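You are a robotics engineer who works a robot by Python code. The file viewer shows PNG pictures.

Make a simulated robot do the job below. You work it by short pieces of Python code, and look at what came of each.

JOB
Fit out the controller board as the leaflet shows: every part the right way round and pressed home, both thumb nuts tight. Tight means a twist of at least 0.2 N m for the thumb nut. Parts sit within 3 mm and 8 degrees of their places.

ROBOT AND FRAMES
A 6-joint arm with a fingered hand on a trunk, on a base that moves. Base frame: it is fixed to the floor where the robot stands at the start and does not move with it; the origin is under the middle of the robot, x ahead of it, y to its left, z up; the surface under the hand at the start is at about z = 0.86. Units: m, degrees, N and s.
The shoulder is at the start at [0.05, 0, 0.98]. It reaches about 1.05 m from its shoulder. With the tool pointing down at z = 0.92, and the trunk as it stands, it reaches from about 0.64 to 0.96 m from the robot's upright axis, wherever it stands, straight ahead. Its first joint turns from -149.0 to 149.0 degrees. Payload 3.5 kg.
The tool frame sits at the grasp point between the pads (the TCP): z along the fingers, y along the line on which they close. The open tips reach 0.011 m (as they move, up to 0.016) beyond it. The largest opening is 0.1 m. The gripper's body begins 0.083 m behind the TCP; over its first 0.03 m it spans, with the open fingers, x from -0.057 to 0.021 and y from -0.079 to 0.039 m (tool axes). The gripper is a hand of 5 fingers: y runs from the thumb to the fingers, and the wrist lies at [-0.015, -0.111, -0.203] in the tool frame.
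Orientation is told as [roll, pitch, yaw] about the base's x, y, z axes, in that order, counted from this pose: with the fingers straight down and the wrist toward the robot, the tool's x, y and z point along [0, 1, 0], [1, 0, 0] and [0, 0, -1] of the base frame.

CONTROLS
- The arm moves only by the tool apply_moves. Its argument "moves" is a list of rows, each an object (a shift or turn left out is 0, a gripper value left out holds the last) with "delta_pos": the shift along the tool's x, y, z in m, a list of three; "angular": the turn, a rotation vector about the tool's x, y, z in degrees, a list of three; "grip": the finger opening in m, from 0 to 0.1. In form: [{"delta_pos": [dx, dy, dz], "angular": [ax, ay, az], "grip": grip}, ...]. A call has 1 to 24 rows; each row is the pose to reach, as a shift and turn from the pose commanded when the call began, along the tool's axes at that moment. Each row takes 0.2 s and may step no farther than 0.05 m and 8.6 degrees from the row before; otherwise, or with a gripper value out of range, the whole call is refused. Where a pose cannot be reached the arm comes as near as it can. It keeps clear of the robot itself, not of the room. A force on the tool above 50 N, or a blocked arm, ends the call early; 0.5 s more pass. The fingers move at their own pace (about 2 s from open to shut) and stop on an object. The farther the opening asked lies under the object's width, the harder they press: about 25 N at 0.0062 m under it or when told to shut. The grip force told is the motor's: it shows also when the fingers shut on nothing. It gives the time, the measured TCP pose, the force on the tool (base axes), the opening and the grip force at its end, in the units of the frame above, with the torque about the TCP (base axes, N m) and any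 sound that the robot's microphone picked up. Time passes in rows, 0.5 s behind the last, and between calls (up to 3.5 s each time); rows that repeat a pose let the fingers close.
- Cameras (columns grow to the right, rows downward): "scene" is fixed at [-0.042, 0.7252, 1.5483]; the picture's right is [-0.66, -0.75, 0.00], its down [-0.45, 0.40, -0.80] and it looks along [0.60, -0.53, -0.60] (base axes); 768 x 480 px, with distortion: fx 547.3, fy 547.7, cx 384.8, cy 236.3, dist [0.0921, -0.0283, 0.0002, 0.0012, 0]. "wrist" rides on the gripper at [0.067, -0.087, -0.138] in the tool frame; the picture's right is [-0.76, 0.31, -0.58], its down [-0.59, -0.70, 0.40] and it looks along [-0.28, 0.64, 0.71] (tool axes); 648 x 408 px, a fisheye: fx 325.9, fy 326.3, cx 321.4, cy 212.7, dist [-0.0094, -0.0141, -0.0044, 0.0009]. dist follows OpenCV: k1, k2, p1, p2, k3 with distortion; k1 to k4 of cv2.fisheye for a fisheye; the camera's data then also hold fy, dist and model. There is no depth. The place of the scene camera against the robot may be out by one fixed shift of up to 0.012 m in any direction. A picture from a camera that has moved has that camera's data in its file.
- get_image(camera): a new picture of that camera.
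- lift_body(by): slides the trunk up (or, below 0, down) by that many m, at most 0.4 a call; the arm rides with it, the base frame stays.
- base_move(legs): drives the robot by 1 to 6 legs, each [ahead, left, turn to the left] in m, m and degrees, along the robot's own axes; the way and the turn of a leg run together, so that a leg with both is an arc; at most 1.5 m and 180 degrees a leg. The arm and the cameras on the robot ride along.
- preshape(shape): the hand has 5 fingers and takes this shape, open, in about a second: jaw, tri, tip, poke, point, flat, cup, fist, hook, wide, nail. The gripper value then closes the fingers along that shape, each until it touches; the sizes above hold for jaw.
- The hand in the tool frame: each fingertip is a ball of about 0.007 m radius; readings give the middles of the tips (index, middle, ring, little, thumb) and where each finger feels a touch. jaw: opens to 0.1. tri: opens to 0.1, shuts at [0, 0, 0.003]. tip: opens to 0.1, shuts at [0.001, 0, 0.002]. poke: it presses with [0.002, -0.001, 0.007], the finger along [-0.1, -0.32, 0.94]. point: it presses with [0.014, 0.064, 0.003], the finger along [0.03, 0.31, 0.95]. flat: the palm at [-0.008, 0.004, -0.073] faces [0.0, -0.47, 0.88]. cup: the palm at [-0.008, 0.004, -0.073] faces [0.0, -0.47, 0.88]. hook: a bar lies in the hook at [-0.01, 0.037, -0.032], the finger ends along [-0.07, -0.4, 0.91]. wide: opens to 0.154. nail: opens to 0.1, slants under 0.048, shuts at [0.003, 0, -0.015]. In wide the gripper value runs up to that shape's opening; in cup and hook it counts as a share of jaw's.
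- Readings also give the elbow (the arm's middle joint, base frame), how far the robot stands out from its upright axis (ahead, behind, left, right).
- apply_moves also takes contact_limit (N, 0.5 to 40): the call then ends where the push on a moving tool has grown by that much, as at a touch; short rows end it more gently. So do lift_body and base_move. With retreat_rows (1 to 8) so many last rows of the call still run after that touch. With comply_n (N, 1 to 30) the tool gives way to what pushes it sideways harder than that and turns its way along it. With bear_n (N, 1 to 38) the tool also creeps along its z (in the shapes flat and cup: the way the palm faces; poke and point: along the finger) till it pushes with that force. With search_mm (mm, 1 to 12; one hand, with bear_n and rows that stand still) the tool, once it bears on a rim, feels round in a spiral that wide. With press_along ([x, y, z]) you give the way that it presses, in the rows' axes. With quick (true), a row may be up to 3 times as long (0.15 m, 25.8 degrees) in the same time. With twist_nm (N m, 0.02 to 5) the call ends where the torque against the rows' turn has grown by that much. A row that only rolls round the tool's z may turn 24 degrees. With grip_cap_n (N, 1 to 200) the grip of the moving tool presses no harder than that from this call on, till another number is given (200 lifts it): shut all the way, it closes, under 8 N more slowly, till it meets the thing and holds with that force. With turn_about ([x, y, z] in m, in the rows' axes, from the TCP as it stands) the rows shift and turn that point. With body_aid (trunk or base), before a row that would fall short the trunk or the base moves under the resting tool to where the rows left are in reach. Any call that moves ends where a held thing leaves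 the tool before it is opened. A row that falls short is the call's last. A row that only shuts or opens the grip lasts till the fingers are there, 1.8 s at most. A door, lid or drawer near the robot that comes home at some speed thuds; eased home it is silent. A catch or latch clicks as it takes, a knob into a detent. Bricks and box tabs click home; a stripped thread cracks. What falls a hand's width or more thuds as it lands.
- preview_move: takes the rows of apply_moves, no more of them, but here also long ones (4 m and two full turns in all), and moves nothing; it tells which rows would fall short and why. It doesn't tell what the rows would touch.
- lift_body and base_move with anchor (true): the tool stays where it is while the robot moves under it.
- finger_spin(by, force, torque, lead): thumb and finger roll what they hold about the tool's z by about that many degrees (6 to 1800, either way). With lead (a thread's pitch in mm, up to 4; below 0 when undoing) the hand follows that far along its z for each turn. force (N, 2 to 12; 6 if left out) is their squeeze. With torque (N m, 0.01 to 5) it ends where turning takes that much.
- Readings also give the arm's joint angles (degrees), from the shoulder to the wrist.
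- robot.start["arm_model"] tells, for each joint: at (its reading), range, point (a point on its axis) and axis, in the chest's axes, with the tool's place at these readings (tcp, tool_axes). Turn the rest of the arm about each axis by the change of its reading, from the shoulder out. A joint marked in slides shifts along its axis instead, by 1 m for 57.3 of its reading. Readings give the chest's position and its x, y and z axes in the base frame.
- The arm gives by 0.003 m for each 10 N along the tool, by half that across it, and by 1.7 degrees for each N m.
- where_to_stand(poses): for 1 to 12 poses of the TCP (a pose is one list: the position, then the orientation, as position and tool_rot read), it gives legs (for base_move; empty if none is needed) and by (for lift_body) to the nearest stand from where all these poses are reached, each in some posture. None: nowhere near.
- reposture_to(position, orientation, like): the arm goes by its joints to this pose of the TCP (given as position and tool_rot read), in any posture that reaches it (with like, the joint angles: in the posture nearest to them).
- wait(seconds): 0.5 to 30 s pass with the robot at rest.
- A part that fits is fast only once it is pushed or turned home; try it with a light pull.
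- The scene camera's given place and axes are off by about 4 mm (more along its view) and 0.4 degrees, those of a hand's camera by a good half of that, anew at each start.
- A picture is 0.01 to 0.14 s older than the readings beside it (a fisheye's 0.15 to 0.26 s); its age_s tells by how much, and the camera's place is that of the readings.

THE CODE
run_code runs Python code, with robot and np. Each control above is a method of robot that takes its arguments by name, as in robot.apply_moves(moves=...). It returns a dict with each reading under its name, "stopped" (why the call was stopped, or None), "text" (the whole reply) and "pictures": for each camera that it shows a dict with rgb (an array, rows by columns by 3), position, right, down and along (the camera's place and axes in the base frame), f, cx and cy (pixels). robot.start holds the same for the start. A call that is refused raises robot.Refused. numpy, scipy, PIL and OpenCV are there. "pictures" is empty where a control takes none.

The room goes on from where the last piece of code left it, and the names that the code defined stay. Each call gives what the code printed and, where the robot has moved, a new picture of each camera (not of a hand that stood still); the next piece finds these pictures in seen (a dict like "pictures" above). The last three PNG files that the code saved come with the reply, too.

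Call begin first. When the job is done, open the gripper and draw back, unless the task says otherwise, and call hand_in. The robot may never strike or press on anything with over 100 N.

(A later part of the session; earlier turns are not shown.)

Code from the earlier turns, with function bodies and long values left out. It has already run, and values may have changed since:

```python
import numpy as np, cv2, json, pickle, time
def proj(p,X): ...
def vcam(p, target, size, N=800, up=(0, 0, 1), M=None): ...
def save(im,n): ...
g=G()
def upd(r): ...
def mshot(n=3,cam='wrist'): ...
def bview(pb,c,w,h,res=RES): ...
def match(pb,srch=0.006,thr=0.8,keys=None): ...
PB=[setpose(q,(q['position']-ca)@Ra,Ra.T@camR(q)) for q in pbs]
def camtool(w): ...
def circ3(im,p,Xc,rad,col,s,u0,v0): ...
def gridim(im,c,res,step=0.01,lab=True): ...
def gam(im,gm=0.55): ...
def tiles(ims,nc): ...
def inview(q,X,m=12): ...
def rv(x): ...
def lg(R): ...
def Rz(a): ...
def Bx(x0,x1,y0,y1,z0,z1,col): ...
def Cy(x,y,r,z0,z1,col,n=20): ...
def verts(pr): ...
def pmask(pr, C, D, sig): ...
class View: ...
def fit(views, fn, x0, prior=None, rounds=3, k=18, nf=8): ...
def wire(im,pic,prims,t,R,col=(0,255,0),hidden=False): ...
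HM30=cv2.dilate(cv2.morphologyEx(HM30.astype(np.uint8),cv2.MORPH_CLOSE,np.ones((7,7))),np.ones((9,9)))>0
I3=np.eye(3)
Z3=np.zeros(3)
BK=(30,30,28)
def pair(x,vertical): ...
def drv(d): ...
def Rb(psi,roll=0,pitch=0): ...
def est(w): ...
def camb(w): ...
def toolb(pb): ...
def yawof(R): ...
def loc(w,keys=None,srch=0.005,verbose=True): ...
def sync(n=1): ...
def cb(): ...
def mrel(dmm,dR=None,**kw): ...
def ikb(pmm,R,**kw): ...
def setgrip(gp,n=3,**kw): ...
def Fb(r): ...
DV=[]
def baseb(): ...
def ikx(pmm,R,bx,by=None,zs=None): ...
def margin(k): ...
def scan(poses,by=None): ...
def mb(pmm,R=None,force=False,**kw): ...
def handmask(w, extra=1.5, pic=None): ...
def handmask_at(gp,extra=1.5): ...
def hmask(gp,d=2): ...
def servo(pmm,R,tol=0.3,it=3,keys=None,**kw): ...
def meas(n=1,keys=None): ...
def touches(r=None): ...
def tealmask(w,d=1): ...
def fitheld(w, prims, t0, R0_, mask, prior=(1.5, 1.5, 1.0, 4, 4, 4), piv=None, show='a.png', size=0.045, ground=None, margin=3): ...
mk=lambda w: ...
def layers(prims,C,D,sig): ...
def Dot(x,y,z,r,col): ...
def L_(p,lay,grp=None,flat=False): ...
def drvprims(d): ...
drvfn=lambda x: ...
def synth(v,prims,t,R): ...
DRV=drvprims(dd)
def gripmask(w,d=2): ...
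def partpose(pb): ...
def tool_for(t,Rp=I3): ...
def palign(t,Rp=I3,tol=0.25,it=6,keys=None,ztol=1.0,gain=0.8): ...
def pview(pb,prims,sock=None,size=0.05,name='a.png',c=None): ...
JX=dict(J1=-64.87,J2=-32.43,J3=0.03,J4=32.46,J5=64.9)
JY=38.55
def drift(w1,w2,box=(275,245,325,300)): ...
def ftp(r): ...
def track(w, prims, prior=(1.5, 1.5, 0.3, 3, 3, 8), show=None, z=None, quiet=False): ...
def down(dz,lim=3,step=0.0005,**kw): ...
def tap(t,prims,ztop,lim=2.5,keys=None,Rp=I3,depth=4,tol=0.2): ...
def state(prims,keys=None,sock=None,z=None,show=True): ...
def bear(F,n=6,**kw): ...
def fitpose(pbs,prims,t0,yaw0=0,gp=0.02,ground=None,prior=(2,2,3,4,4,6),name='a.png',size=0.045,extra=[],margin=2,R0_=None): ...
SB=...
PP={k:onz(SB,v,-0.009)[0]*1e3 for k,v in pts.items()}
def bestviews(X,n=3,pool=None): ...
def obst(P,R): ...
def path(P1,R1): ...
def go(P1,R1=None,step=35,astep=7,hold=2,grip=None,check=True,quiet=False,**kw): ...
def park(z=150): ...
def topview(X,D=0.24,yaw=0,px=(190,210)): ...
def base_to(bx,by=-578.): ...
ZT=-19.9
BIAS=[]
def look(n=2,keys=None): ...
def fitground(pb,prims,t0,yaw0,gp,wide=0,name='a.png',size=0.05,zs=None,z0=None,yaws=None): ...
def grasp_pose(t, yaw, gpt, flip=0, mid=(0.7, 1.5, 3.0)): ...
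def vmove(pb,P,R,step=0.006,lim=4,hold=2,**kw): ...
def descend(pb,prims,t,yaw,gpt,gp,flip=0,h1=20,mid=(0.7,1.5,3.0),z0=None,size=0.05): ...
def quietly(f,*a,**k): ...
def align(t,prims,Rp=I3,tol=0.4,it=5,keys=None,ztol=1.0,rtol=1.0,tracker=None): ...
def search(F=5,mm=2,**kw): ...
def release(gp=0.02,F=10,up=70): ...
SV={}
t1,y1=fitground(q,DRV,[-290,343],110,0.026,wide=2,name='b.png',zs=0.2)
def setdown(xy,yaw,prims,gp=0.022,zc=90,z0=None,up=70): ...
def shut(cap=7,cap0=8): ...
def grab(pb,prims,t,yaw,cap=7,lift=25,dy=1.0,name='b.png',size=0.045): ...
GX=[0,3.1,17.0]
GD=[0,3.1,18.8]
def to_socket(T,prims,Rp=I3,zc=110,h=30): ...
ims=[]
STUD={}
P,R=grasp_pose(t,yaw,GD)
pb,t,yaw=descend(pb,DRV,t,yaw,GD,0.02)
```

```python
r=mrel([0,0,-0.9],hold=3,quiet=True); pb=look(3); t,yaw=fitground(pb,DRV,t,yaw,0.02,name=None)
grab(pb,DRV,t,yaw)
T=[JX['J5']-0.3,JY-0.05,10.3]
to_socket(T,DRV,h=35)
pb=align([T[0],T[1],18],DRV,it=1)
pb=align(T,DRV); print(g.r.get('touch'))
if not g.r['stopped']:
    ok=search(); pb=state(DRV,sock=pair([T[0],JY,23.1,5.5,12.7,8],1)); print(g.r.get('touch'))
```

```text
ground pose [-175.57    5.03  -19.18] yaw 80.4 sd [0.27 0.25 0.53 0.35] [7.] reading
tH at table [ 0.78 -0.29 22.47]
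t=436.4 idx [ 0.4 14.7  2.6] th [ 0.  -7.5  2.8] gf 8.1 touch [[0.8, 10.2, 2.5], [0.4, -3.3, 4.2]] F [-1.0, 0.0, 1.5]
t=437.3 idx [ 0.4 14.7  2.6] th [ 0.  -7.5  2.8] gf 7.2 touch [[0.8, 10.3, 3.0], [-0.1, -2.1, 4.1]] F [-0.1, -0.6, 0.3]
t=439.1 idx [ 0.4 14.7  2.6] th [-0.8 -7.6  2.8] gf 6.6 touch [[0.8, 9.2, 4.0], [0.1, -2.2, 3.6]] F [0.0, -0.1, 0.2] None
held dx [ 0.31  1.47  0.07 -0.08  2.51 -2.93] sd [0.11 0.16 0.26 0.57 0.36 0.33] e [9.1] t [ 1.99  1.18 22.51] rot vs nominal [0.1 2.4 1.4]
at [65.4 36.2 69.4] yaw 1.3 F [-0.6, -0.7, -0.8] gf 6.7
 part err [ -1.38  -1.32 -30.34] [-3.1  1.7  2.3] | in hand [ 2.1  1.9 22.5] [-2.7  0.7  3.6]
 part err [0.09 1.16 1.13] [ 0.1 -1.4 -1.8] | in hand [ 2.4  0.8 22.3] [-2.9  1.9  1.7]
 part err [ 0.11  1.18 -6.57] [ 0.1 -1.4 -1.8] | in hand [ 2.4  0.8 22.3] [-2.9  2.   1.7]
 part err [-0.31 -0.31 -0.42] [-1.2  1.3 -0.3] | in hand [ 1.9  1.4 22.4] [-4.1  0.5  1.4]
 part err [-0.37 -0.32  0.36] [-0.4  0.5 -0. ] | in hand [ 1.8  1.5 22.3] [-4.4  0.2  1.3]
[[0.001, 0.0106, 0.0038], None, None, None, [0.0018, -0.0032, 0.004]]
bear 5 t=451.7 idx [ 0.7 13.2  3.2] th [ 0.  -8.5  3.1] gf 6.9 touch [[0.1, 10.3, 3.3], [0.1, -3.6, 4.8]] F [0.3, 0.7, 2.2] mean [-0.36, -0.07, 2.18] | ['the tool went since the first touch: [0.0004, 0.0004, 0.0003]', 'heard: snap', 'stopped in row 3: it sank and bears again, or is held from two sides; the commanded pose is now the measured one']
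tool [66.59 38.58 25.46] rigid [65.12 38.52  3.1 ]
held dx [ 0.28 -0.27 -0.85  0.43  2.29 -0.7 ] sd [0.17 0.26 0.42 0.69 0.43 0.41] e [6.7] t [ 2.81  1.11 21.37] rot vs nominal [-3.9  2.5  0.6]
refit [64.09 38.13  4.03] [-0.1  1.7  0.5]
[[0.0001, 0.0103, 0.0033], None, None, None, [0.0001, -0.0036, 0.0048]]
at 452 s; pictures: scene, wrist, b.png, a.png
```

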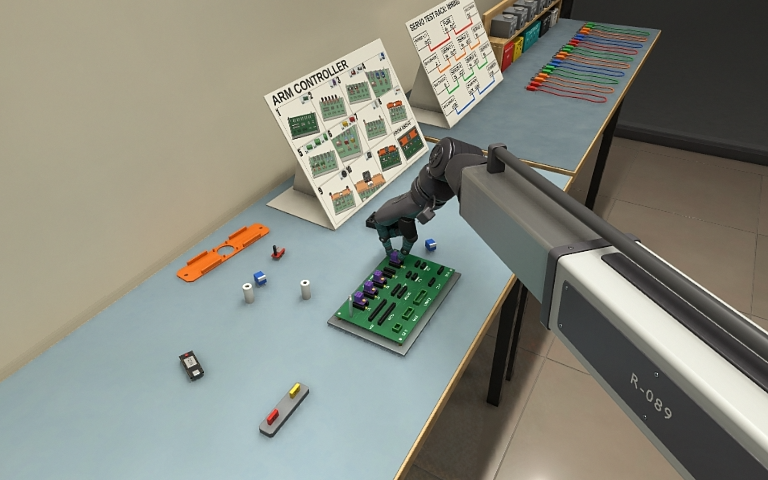

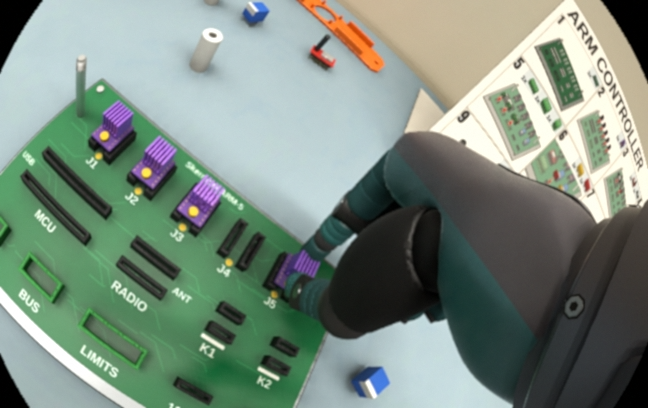

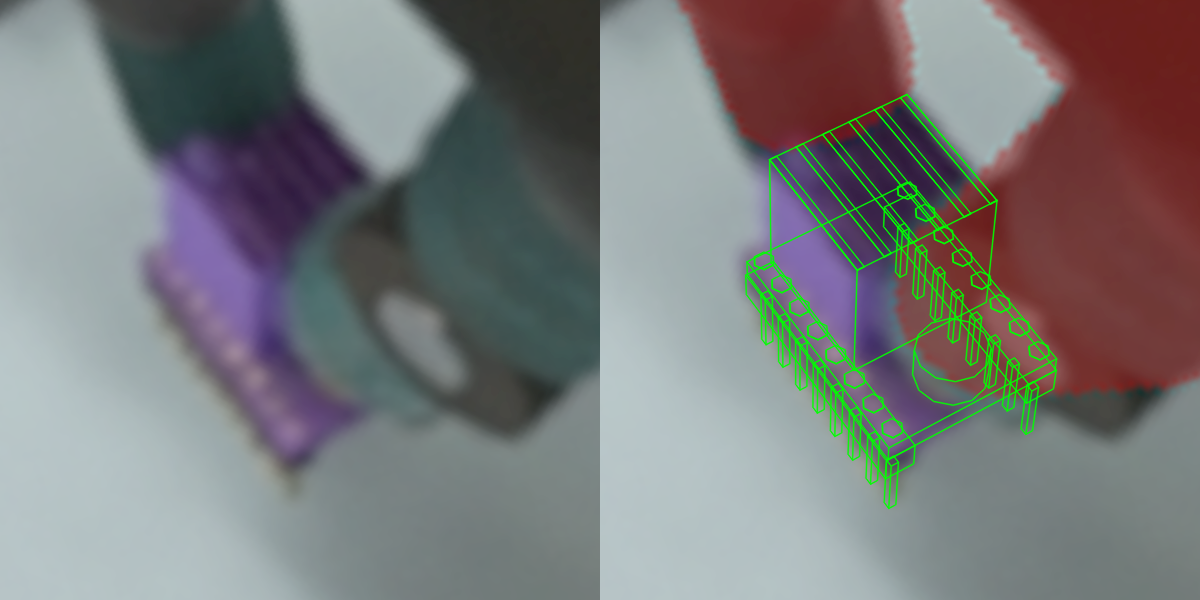

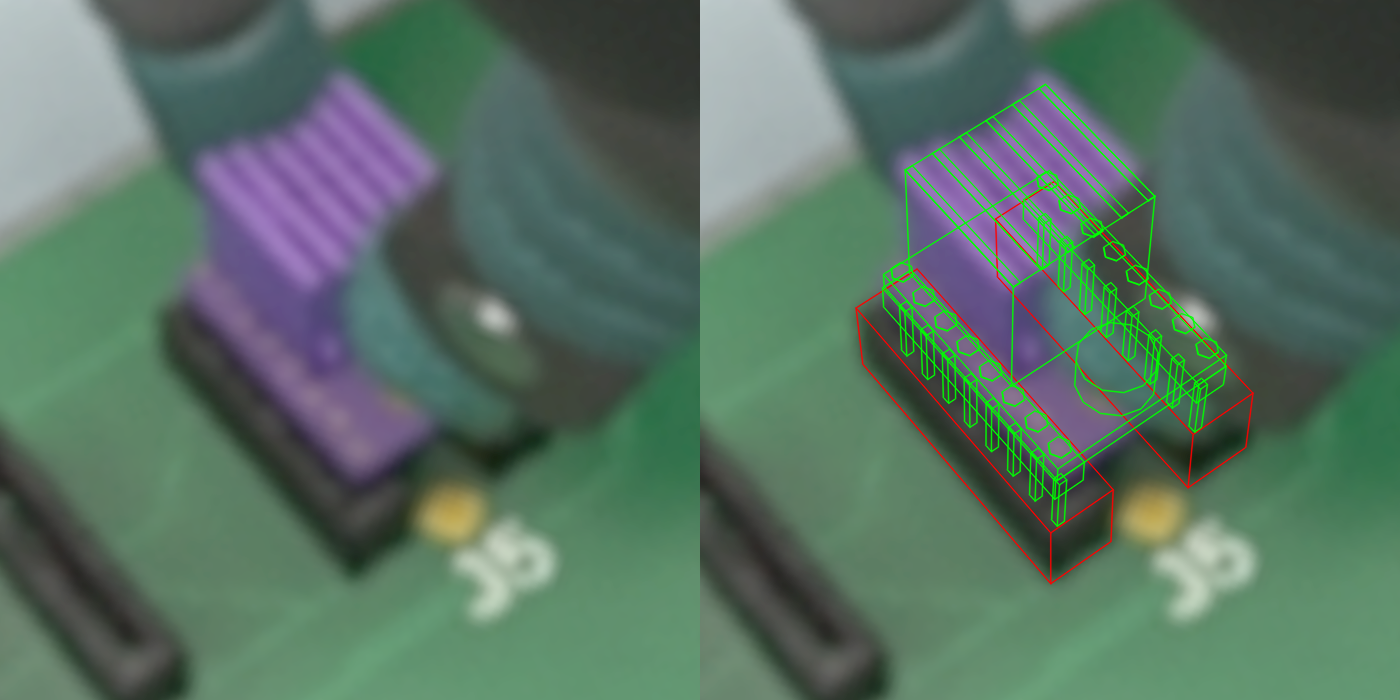

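```python
release()
park(150)
w=base_to(-400,-578); w=base_to(430,-578)
P,R=topview([460,40,-10],D=0.25); print(P,ikb(P,R),obst(P,R))
r=go(P,R,grip=0.026); SV['d5']=look(3)
ims=[gridim(gam(bview(SV['d5'],PP[k]*1e-3,0.06,0.06,0.00014),0.7),PP[k]*1e-3,0.00014) for k in ('d5','n1','n2','g1','g2','g3')]
save(tiles(ims,3),'a.png')
```

```text
bear 10 t=453.2 idx [ 0.7 13.2  3.2] th [ 0.  -8.3  1.6] gf 7.5 touch [[1.3, 9.8, 3.3], [0.7, -4.7, 5.9]] F [-0.3, 0.3, 9.6] mean [0.62, -0.11, 7.9] | []
pressed [63.99 38.1   3.03]
t=453.7 idx [ 0.7 13.2  3.2] th [ 0.  -8.3  1.6] gf 7.0 touch [[0.9, 9.5, 2.5], [-0.8, -4.1, 4.7]] F [1.7, 0.9, 4.8]
t=456.1 idx [ 0.1 18.6  4.6] th [  0.6 -17.5   3.3] gf 0.1 touch None F [-0.2, 0.8, -0.6]
resync [-2.4 -1.1 -3.1]
at [-400.8   60.1  149.6] yaw -0.3 F [-0.4, -0.5, 0.0] gf 0.2
base [-401. -578.] [-0.1851, 0.4216, 19.2] tool [-399.5   93.8  148.9]
base [ 437. -582.] [0.0821, -0.3787, 18.7] tool [444.1  89.8 148.7]
[533.7016  51.7959  80.216 ] {'yaw': -9.7, 'el': -0.3, 'L': 0.592, 'bend': 80.8, 'ok': True} 123.68049709515684
at [533.2  51.5  80.4] yaw -1.0 F [0.5, 0.2, 0.3] gf 0.1
at 471 s; pictures: scene, wrist, a.png
```

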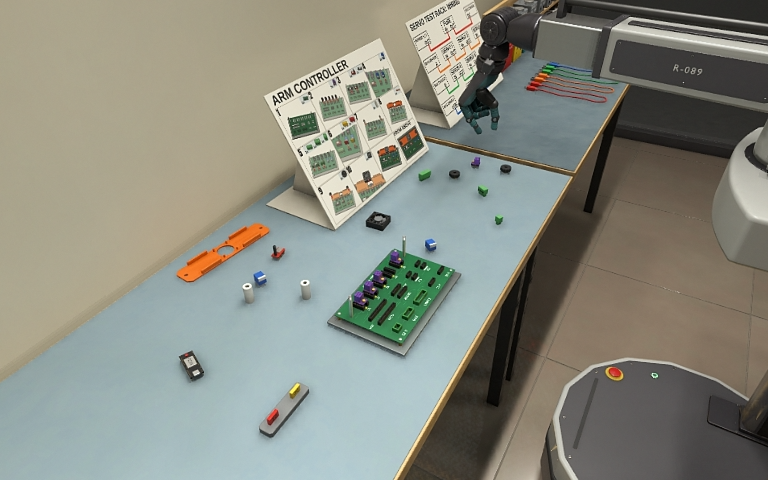

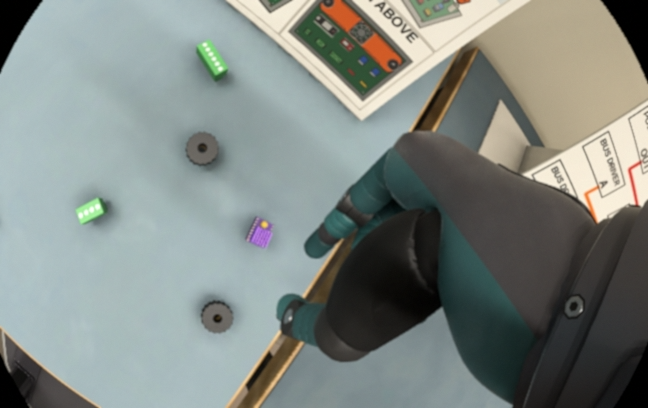

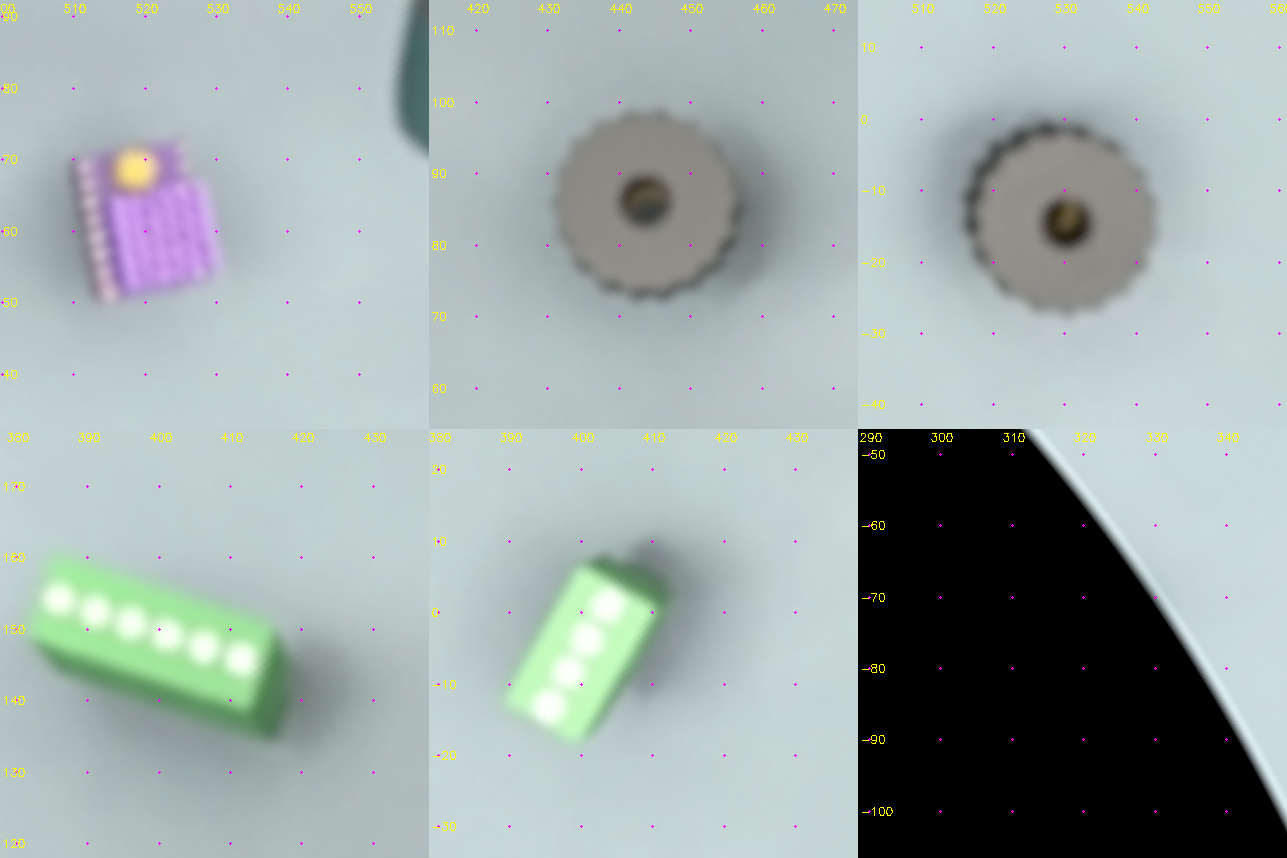

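```python
t,yaw=fitground(SV['d5'],DRV,[519.5,62],189,0.026,wide=2,name=None,zs=0.2)
P,R=grasp_pose(t,yaw,GX,-90); print(ikb(P,R),obst(P,R))
r=go(P+[0,0,80],R); r=go(P+[0,0,45],R)
pb=look(3); t,yaw=fitground(pb,DRV,t,yaw,0.026,wide=2,name=None)
pb,t,yaw=descend(pb,DRV,t,yaw,GX,0.022,flip=-90)
```

```text
ground pose [519.85  61.71 -19.89] yaw 190.9 sd [0.06 0.06 0.2  0.35] [7.6] reading
{'yaw': -16.7, 'el': -9.7, 'L': 0.666, 'bend': 98.2, 'ok': True} 82.78701055246621
at [521.8  59.7  81.3] yaw 100.6 F [1.2, 0.0, -0.5] gf 0.0
at [522.3  59.   43.7] yaw 100.6 F [0.2, 0.2, 0.3] gf 0.1
ground pose [519.75  63.65 -19.94] yaw 191.8 sd [0.32 0.15 0.63 0.42] [8.6] reading
ground pose [519.76  62.29 -19.22] yaw 192.0 sd [0.36 0.14 0.56 0.49] [7.7] reading
ground pose [519.04  61.76 -19.83] yaw 191.0 sd [0.41 0.17 0.58 0.56] [5.7] reading
left to go (tool axes) [-0.32  0.41  0.99] [-0.  -0.  -1.2] t=478.9 idx [-0.2 17.6  4.2] th [ -0.1 -19.2   2.8] gf 0.2 touch None F [0.1, 0.3, 0.1]
at 479 s; pictures: scene, wrist, a.png
```

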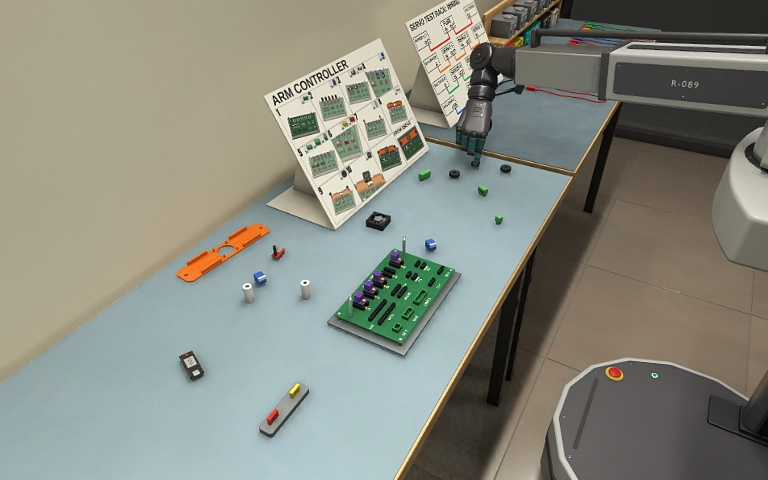

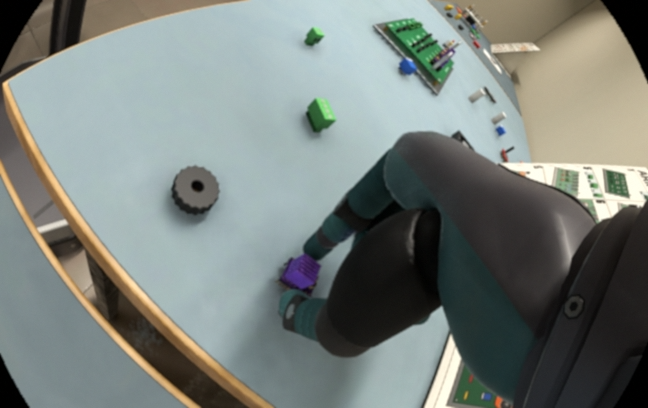

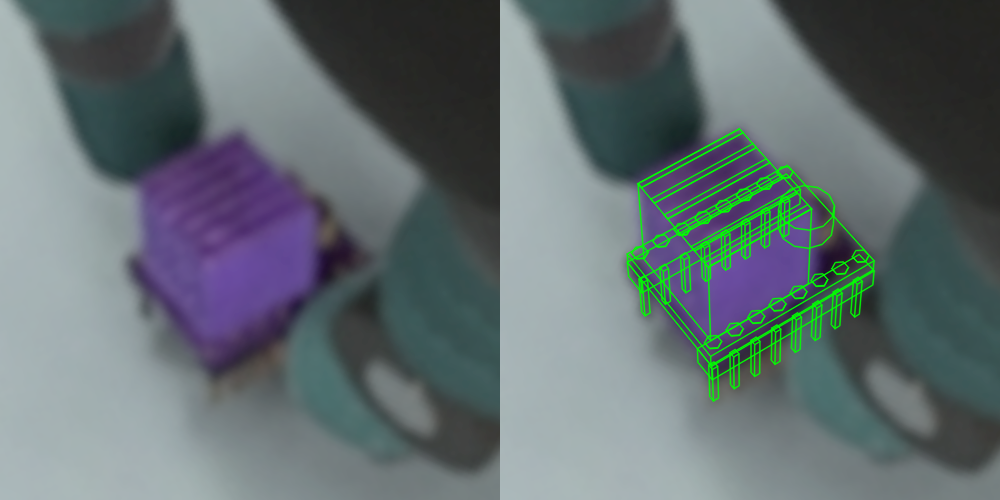

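```python
grab(pb,DRV,t,yaw)
setdown([230,55],90,DRV)
t,yaw=np.array([230,55,ZT]),90
P,R=grasp_pose(t,yaw,GD); print(ikb(P,R)); r=go(P+[0,0,75],R,grip=0.026); r=go(P+[0,0,45],R)
pb=look(3); t,yaw=fitground(pb,DRV,t,yaw,0.026,wide=4,name=None)
pb,t,yaw=descend(pb,DRV,t,yaw,GD,0.02)
```

```text
tH at table [-2.74  2.85 20.99]
t=480.6 idx [ 0.4 14.2  3.2] th [ 0.1 -7.9  3. ] gf 8.4 touch [[0.8, 8.9, 3.0], [0.7, -3.0, 3.7]] F [1.0, -0.2, 0.6]
t=481.5 idx [ 0.4 14.2  3.2] th [ 0.1 -7.9  3. ] gf 7.2 touch [[1.0, 9.7, 3.0], [0.3, -1.9, 3.1]] F [0.3, -0.1, 0.4]
t=483.2 idx [ 0.4 14.2  3.2] th [ 0.1 -7.9  3. ] gf 7.3 touch [[1.5, 9.7, 3.4], [-0.4, -1.3, 2.9]] F [-0.2, -0.3, -0.2] None
held dx [ 0.1   0.39 -0.19  3.16  0.8   1.85] sd [0.12 0.19 0.26 0.53 0.05 0.35] e [9.4] t [-2.35  2.38 20.85] rot vs nominal [  1.8   3.2 -90.9]
at [228.1  50.1  21.2] yaw -0.8 F [-0.5, 0.2, -0.7] gf 7.4
held dx [-0.66  0.73 -0.01 -1.49 -1.13 -2.38] sd [0.11 0.18 0.26 0.24 0.03 0.24] e [7.7] t [-2.35  3.45 20.93] rot vs nominal [  1.4   1.2 -89.3]
stopped: stopped in row 9: the force on the tool changed by as much as was asked; the commanded pos
t=493.2 idx [ 1.1 15.1  3. ] th [ 0.6 -7.2  2.2] gf 6.4 touch [[0.9, 10.8, 3.1], [-0.5, -0.9, 2.7]] F [-0.1, 1.6, 0.1] Fb [-1.5  0.4  0.1] []
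set at [230.6  55.9 -19.5]
{'yaw': 9.4, 'el': -10.2, 'L': 0.621, 'bend': 76.4, 'ok': True}
at [230.5  55.   77.5] yaw 89.9 F [-0.6, 0.9, 0.1] gf 0.0
at [229.6  55.1  47.7] yaw 89.9 F [0.4, 0.1, -0.6] gf 0.1
ground pose [231.04  57.11 -19.93] yaw 91.4 sd [0.09 0.06 0.15 0.33] [12.1] board
ground pose [231.14  57.19 -19.85] yaw 91.1 sd [0.09 0.06 0.15 0.28] [11.1] board
ground pose [229.73  56.25 -18.52] yaw 92.3 sd [0.34 0.23 0.62 0.39] [14.1] reading
left to go (tool axes) [ 0.9  -3.54 -0.59] [-0.3  0.1  1.3] t=505.6 idx [ 0.6 16.6  3.2] th [  0.2 -18.4   2.6] gf 0.1 touch None F [-0.6, 0.2, 0.9]
at 506 s; pictures: scene, wrist, b.png, a.png
```

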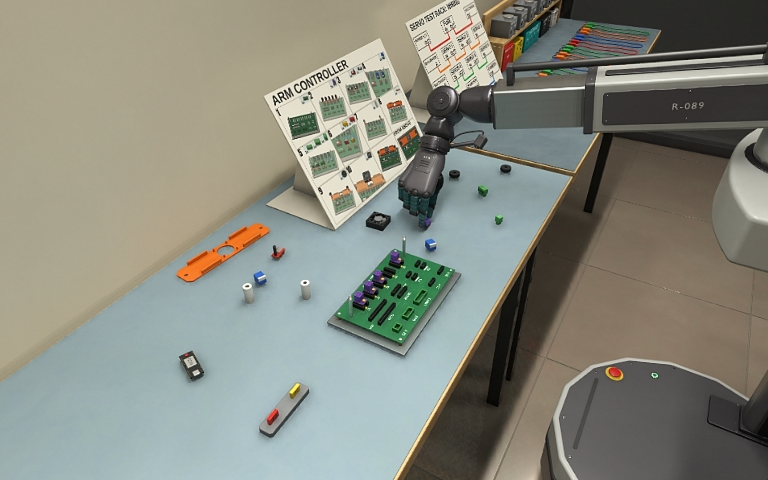

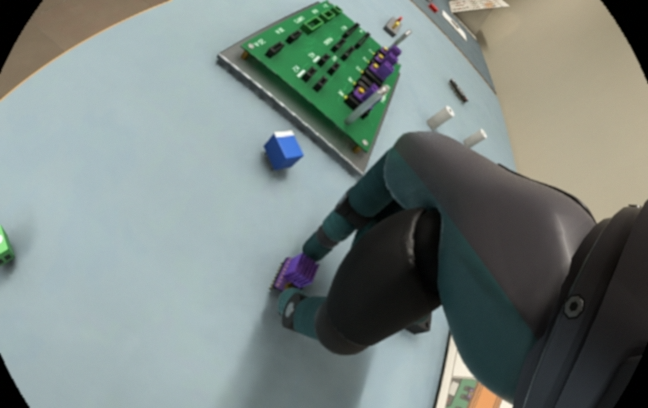

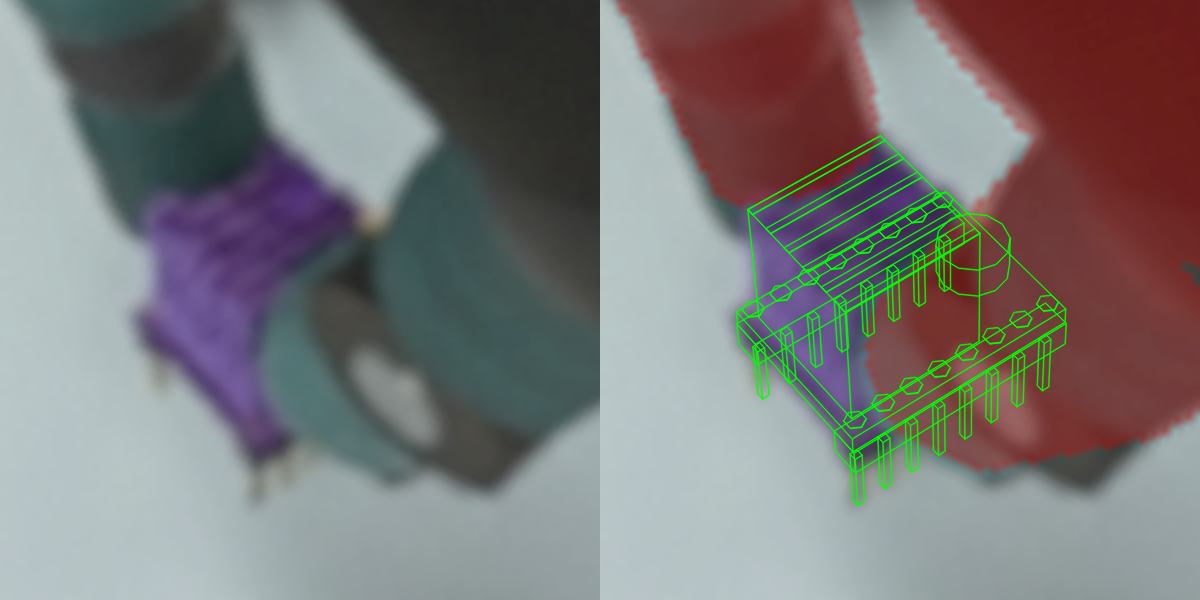

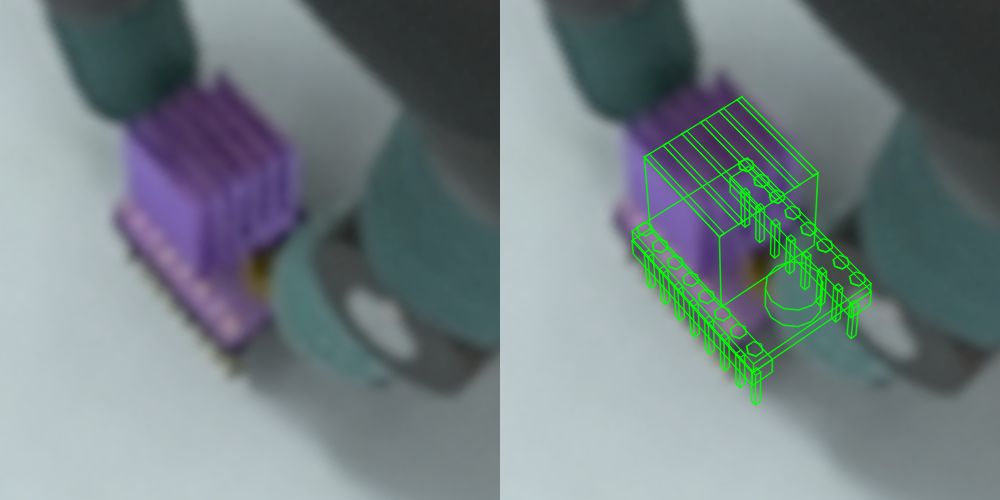

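```python
print(np.round(BIAS,1)[-5:])
t,yaw=fitground(pb,DRV,t,91,0.02,wide=4,yaws=(0,))
P,R=grasp_pose(t,yaw,GD); p,Rt=toolb(pb); print((Rt.T@(P-p*1e3)).round(2))
```

```text
[[   0.7    1.2 -400.4    2.2   -0.9    0.3]
 [   0.5   -0.9  436.2    3.4    1.9   -0.1]
 [   0.5    0.5  436.3    4.2    1.5    0.2]
 [   0.6   90.   436.4    5.1    0.3    0.2]
 [   0.6   91.5  436.4    5.3    0.5    1.1]]
ground pose [226.09  56.44 -18.4 ] yaw 91.8 sd [0.3  0.19 0.51 0.29] [7.9] reading
[ 0.63  0.09 -0.71]
at 506 s; pictures: a.png
```

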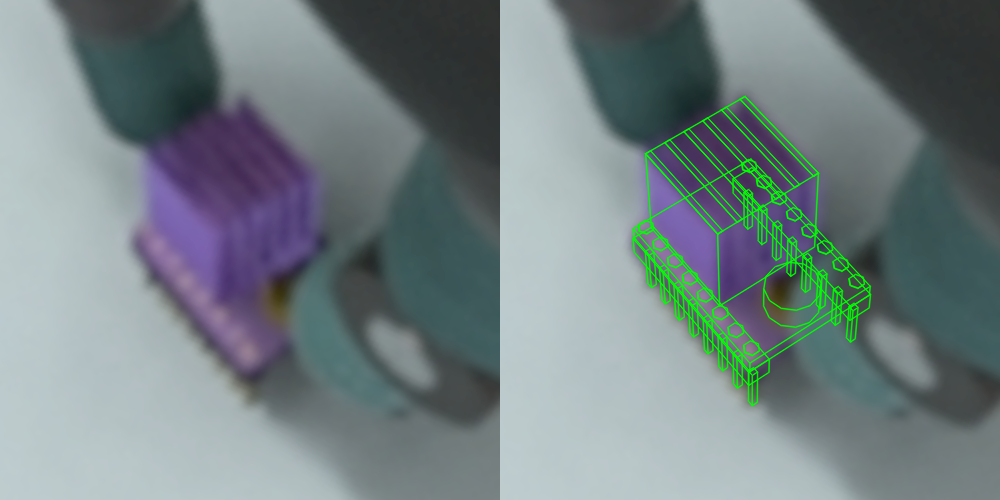

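```python
def boardshift():
    s=mshot(4,'scene'); q=dict(SB); q['rgb']=s['rgb']; ms=match(q,0.004,0.8)
    d=np.array([v[2] for v in ms.values()])*1e3; print('board shift in scene camera: n',len(ms),np.median(d,0).round(2),d.std(0).round(2))
boardshift()
grab(pb,DRV,t+[0,0,-0.5],yaw)
T=[JX['J4']-0.3,JY-0.05,10.3]
to_socket(T,DRV,h=35)
pb=align([T[0],T[1],18],DRV,it=1)
pb=align(T,DRV); print(g.r.get('touch'))
if not g.r['stopped']:
    ok=search(); pb=state(DRV,sock=pair([T[0],JY,23.1,5.5,12.7,8],1)); print(g.r.get('touch'))
```

```text
board shift in scene camera: n 23 [ 0.06 -0.06  0.  ] [0.31 0.2  0.  ]
tH at table [ 1.44 -0.46 21.59]
t=507.3 idx [ 1.3 16.1  3.2] th [ 1.  -7.5  1.9] gf 6.2 touch [[1.0, 10.6, 4.1], [1.2, -3.1, 4.6]] F [0.3, -0.1, 0.5]
t=509.0 idx [ 0.5 15.   3.3] th [ 0.1 -7.   2.2] gf 7.2 touch [[0.9, 11.6, 4.5], [-0.3, -2.2, 3.6]] F [-0.2, -1.2, 1.0]
t=510.7 idx [ 0.5 15.   3.3] th [ 0.1 -7.   2.2] gf 7.3 touch [[-0.1, 10.5, 4.0], [0.0, -1.6, 3.1]] F [0.1, 0.2, -0.3] None
held dx [ 0.04  2.32  0.1  -2.01  1.83 -0.01] sd [0.1  0.16 0.25 0.54 0.29 0.29] e [7.5] t [ 2.07  2.51 21.75] rot vs nominal [-2.2  2.1 -0.7]
at [32.  34.9 69.5] yaw -0.8 F [-0.4, 0.3, -0.1] gf 6.7
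 part err [ -1.87  -0.98 -30.37] [-1.3  1.2  2.1] | in hand [ 2.2  2.5 21.5] [-3.2  0.9  1.4]
 part err [0.24 0.32 1.29] [-0.2 -0.9  0.1] | in hand [ 2.7  2.3 21.4] [-3.3  2.1  1.2]
 part err [ 0.22  0.31 -6.39] [-0.2 -0.9  0.1] | in hand [ 2.6  2.3 21.5] [-3.3  2.1  1.2]
 part err [ 0.03 -0.58  0.24] [-1.1  0.2 -0.2] | in hand [ 2.2  2.5 21.4] [-4.2  1.   0.9]
 part err [-0.59  0.57 -0.28] [-0.3  0.4 -0.3] | in hand [ 2.1  2.5 21.3] [-4.7  0.5  0.8]
 part err [ 0.03 -0.16 -0.08] [-0.3  0.5 -0.4] | in hand [ 2.1  2.5 21.4] [-4.7  0.4  0.7]
[[0.0012, 0.0116, 0.0038], None, None, None, [0.001, -0.0006, 0.0027]]
bear 5 t=523.8 idx [ 0.  15.1  2.7] th [ 1.3 -7.   3.5] gf 7.6 touch [[1.2, 10.2, 3.7], [0.8, -2.0, 3.8]] F [1.7, -1.5, 1.7] mean [0.54, -0.56, 2.21] | ['the tool went since the first touch: [0.0, -0.0001, 0.0004]', 'heard: snap', 'stopped in row 3: it sank and bears again, or is held from two sides; the commanded pose is now the measured one']
tool [33.97 37.18 25.2 ] rigid [32.19 38.03  3.68]
held dx [ 0.15 -0.09 -0.89 -0.72  1.6  -0.68] sd [0.18 0.27 0.43 0.8  0.46 0.47] e [6.7] t [ 2.74  2.65 20.42] rot vs nominal [-5.5  2.   0.1]
refit [31.51 38.21  4.6 ] [1.  1.2 1. ]
[[0.0012, 0.0102, 0.0037], None, None, None, [0.0008, -0.002, 0.0038]]
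at 524 s; pictures: scene, wrist, b.png, a.png
```

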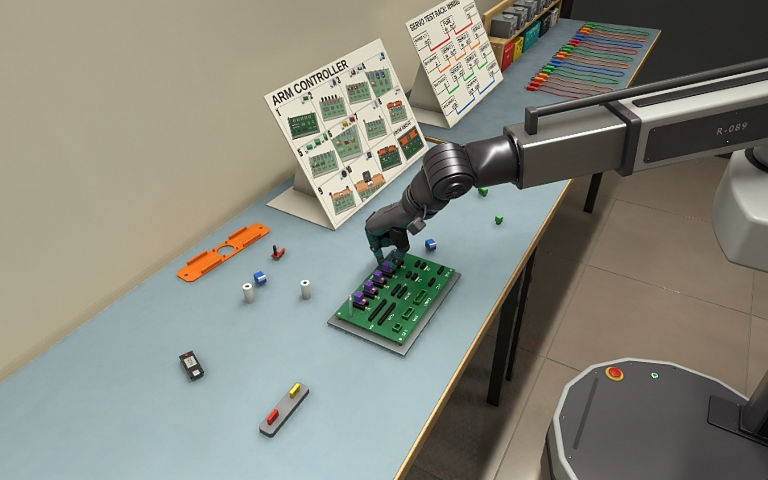

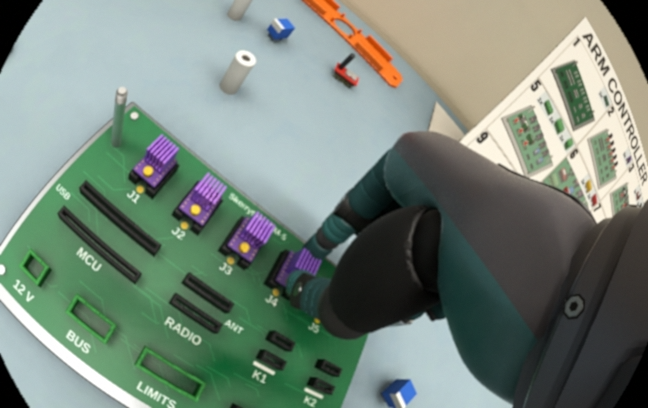

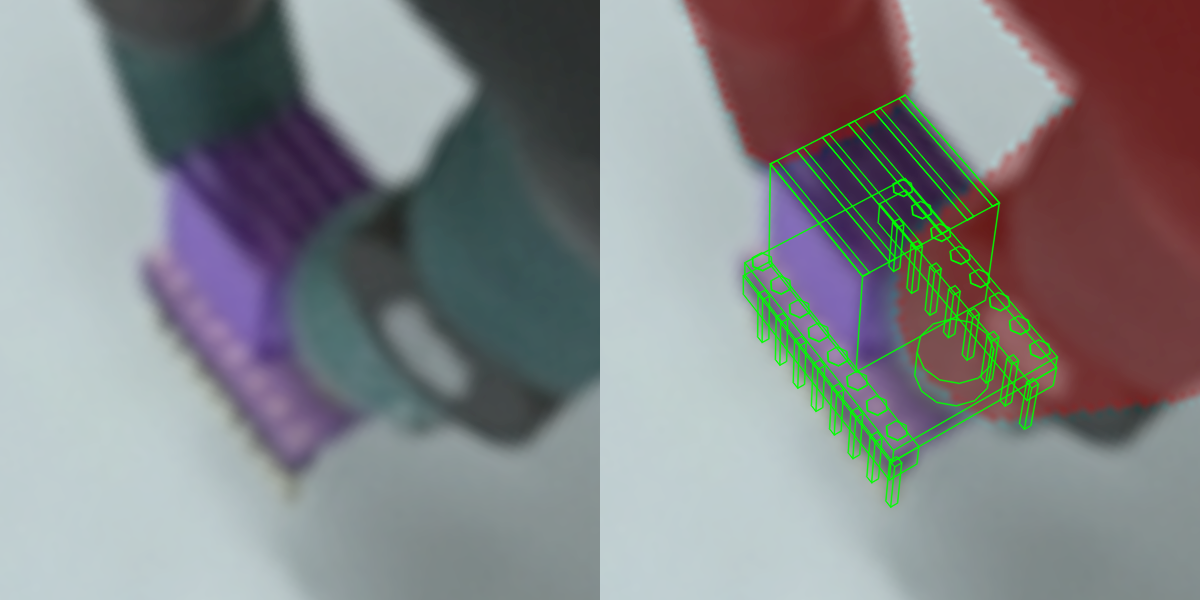

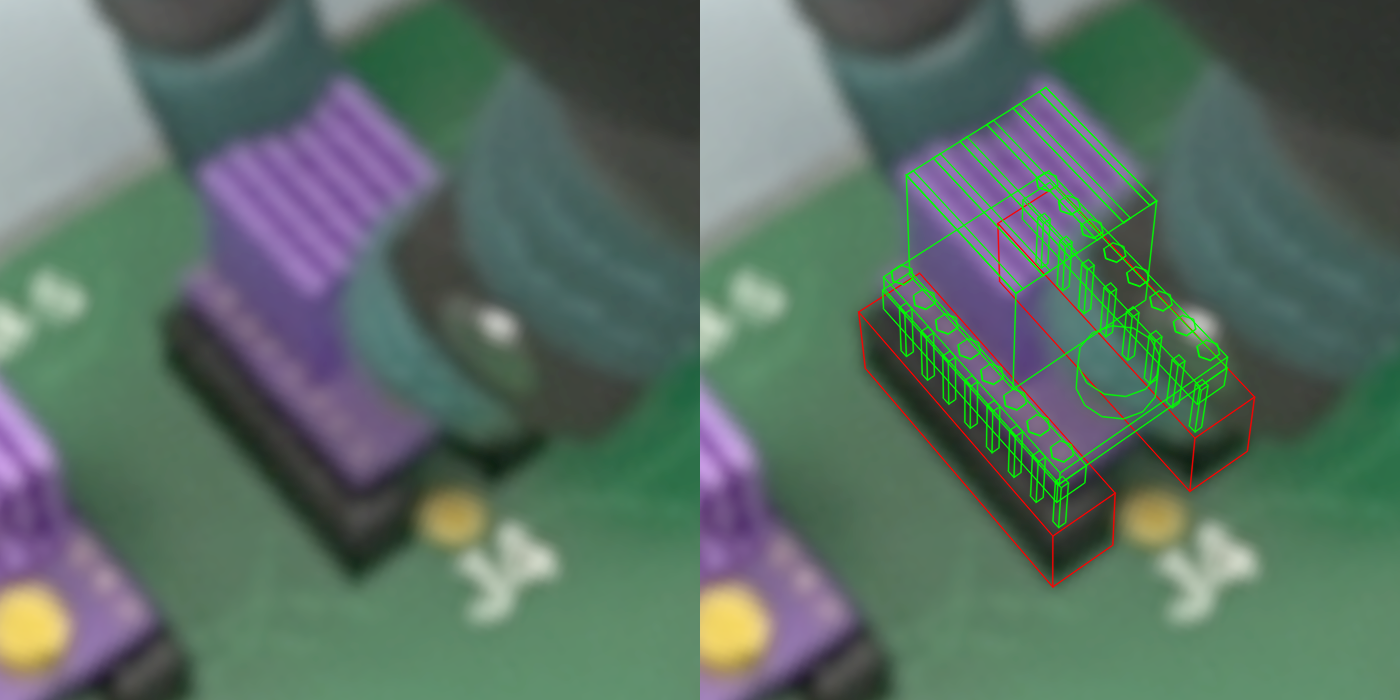

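```python
def look(n=2,keys=None):
    w=mshot(n); pb,ok=loc(w,keys,srch=0.007,verbose=False); pb['ok']=ok
    if ok:
        d=(toolb(pb)[0]-toolb(camb(w))[0])*1e3; BIAS.append((ikb(*cb())['L'],yawof(cb()[1]),baseb()[0],*d))
        g.BO=g.BO-g.BR@d*1e-3*0.4
    return pb
release(up=80)
def survey(c=(0,20),z=95,yaws=(-30,30,100)):
    out=[]
    for y in yaws:
        R=Rb(y); P=np.array([c[0],c[1],z])-R@[45,-10,0]
        go(P,R,quiet=True); out.append(look(3))
    return out
A=survey((0,38))
DS=[p for p in DRV if p['grp']!='pin']
for k in JX: fitpose(A,DS,[JX[k],JY,3.4],name=None)
save(np.vstack([gam(vcam(q,[0,0.038,0.012],0.2,1400,M=450)['rgb'],0.7) for q in A[:2]]),'a.png')
```

```text
bear 10 t=525.5 idx [ 0.  15.1  2.7] th [-0.1 -5.7  2.1] gf 6.6 touch [[1.1, 10.6, 3.9], [0.3, -2.7, 5.8]] F [-0.8, -2.0, 9.2] mean [0.85, -0.66, 8.75] | []
pressed [31.5  37.8   3.97]
t=526.0 idx [ 0.  15.1  2.7] th [-0.1 -5.7  2.1] gf 7.1 touch [[1.1, 11.6, 4.5], [-0.1, -3.0, 5.1]] F [0.2, -1.5, 3.9]
t=529.0 idx [ 0.1 17.5  4. ] th [  0.9 -17.8   3.2] gf 0.2 touch [[0.9, 12.4, 4.6], None] F [0.6, -1.5, 0.0]
resync [-0.   1.2 -3.9]
pose [-64.76  38.16   3.74] tilt [-0.9 -0.2] yaw 0.6 sd [0.07 0.08 0.07 0.28 0.2  0.18] [12.9 11.8 10.8]
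pose [-32.52  38.22   3.69] tilt [-0.8 -0. ] yaw 1.2 sd [0.07 0.08 0.06 0.26 0.2  0.18] [13.4 12.3 11.1]
pose [-0.11 38.3   3.73] tilt [-0.3  0. ] yaw 0.4 sd [0.07 0.07 0.06 0.26 0.2  0.18] [12.1 12.9 13.9]
pose [32.36 38.3   3.63] tilt [-0.6 -0.2] yaw 0.5 sd [0.06 0.08 0.06 0.28 0.19 0.17] [10.2 13.4 12.3]
pose [64.85 38.38  3.47] tilt [-0.5 -0.1] yaw 0.0 sd [0.05 0.02 0.07 0.11 0.15 0.15] [ 8.3 10.5 10.7]
at 538 s; pictures: scene, wrist, a.png
```

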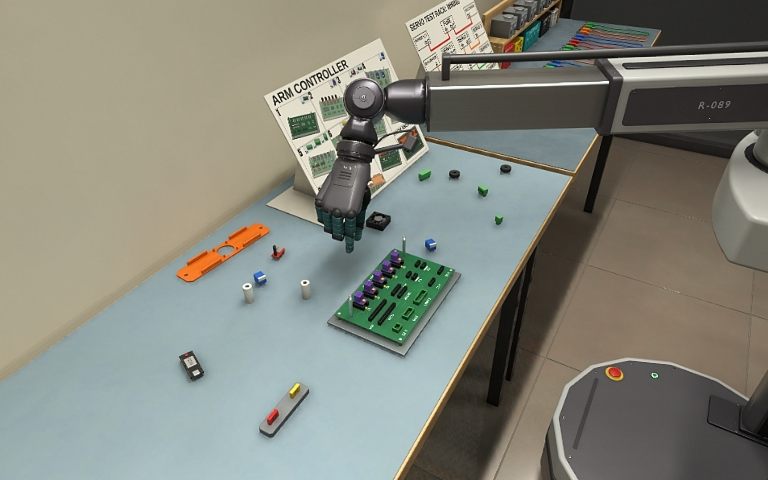

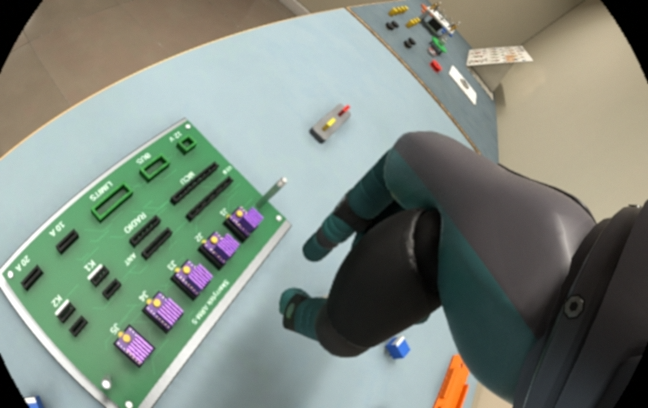

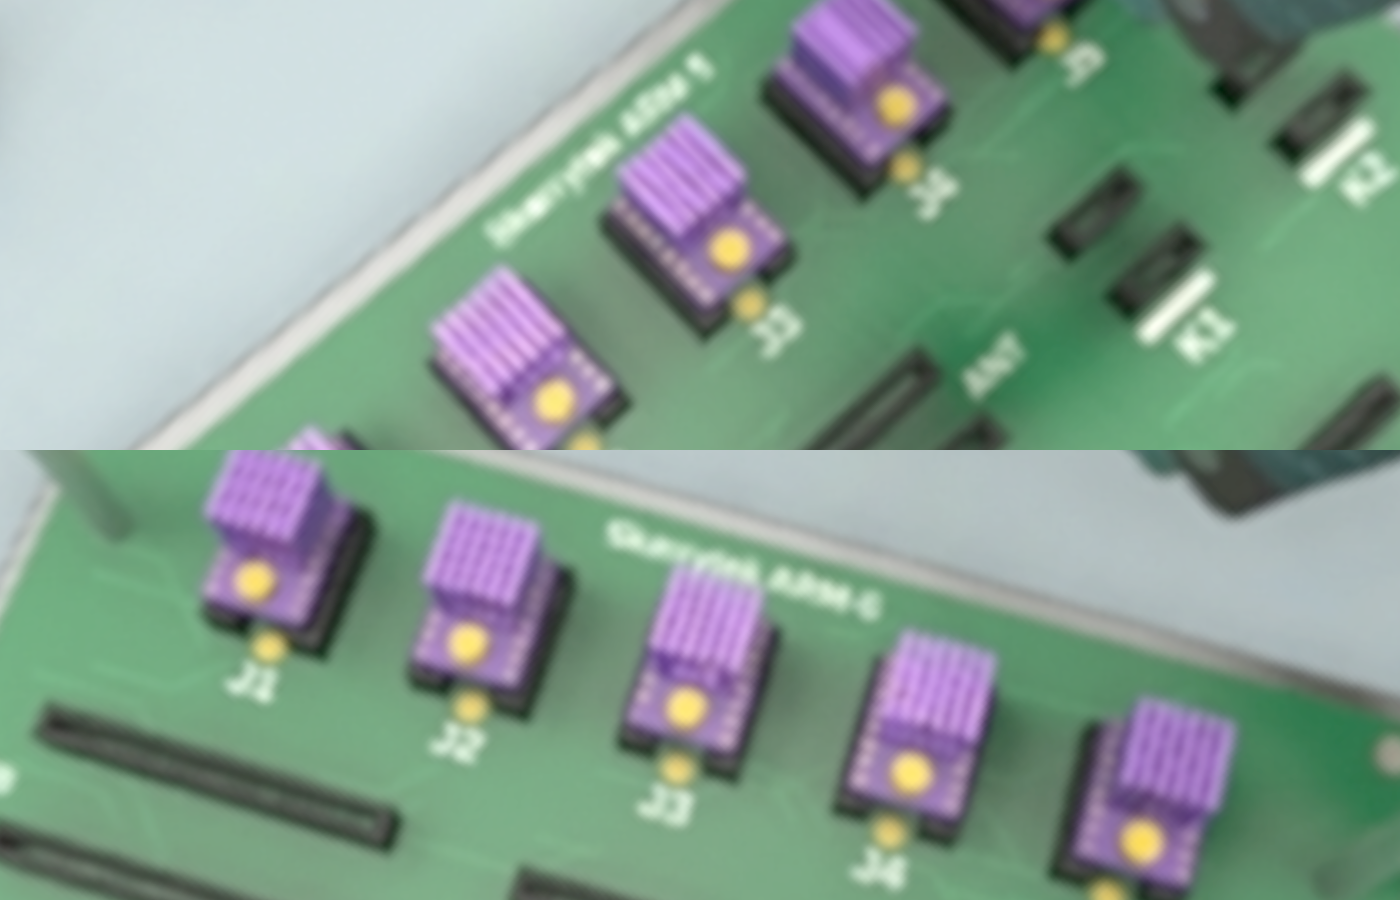

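```python
r=go([0,42,85],Rb(0))
r=upd(robot.preshape(shape='poke')); print(r['fingertips'])
pb=look(2); R=Rb(0); P=np.array([0,41.6,25.5])-R@[2,-1,7]
vmove(pb,P+[0,0,8],R,step=0.008); pb=look(2); vmove(pb,P+[0,0,3],R,step=0.003); pb=look(2); print(toolb(pb)[0]*1e3,P)
r=down(7,lim=3); pb=look(1); print(toolb(pb)[0]*1e3)
r=bear(18,10,press_along=[0,0,1]); pb=look(1); print(toolb(pb)[0]*1e3,g.r.get('touch'))
r=mrel([0,0,50],step=0.01,hold=1)
r=upd(robot.preshape(shape='tip')); setgrip(0.026)
sync(2)
A=survey((0,38),yaws=(-30,100))
for k in ('J2','J3','J4'): fitpose(A,DS,[JX[k],JY,3.4],name=None)
```

```text
at [-0.7 41.3 84.6] yaw -0.5 F [-1.1, 0.3, -0.1] gf 0.0
[[0.0037, 0.004, 0.0012], [-0.0104, -0.0099, -0.0274], [-0.024, -0.0143, -0.0356], [-0.0358, -0.013, -0.0413], [0.0123, 0.0023, -0.036]]
[ 2.1227 42.7656 36.3767] [ 2.  42.6 32.5]
stopped: stopped in row 11: the force on the tool changed by as much as was asked; the commanded po
t=549.2 idx [ 2.5  3.2 -0.3] th [  6.9  -2.4 -38.5] gf 0.1 touch [[-1.5, 4.4, 7.0], None] F [1.2, 0.7, 0.9] Fb [-0.3  1.4  0.9] []
[ 1.5093 43.4443 32.553 ]
bear 18 t=551.5 idx [ 2.   1.2 -0.2] th [  6.9  -2.4 -38.5] gf 0.2 touch [[2.2, 2.2, 5.5], None] F [4.7, 1.3, 18.2] mean [5.17, 2.2, 15.26] | []
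[ 2.1204 44.8505 30.4172] [[0.0022, 0.0022, 0.0055], None, None, None, None]
 pos [0.5303, 0.2457, 0.953] rot [-0.1, 0.3, 18.9] F [-0.3, 0.1, -0.1] T [-0.02, -0.02, 0.03] w 0.0 gf 0.2 
pose [-32.68  38.2    3.56] tilt [-0.8  0.4] yaw 1.6 sd [0.08 0.08 0.07 0.29 0.25 0.22] [11.9 13.2]
pose [-0.2  38.38  3.59] tilt [-0.2  0.2] yaw 0.4 sd [0.08 0.08 0.06 0.3  0.24 0.2 ] [12.1 14.2]
pose [32.53 38.44  3.45] tilt [-0.1 -0.8] yaw 0.6 sd [0.06 0.07 0.08 0.25 0.18 0.16] [10.7 13. ]
at 563 s; pictures: scene, wrist
```

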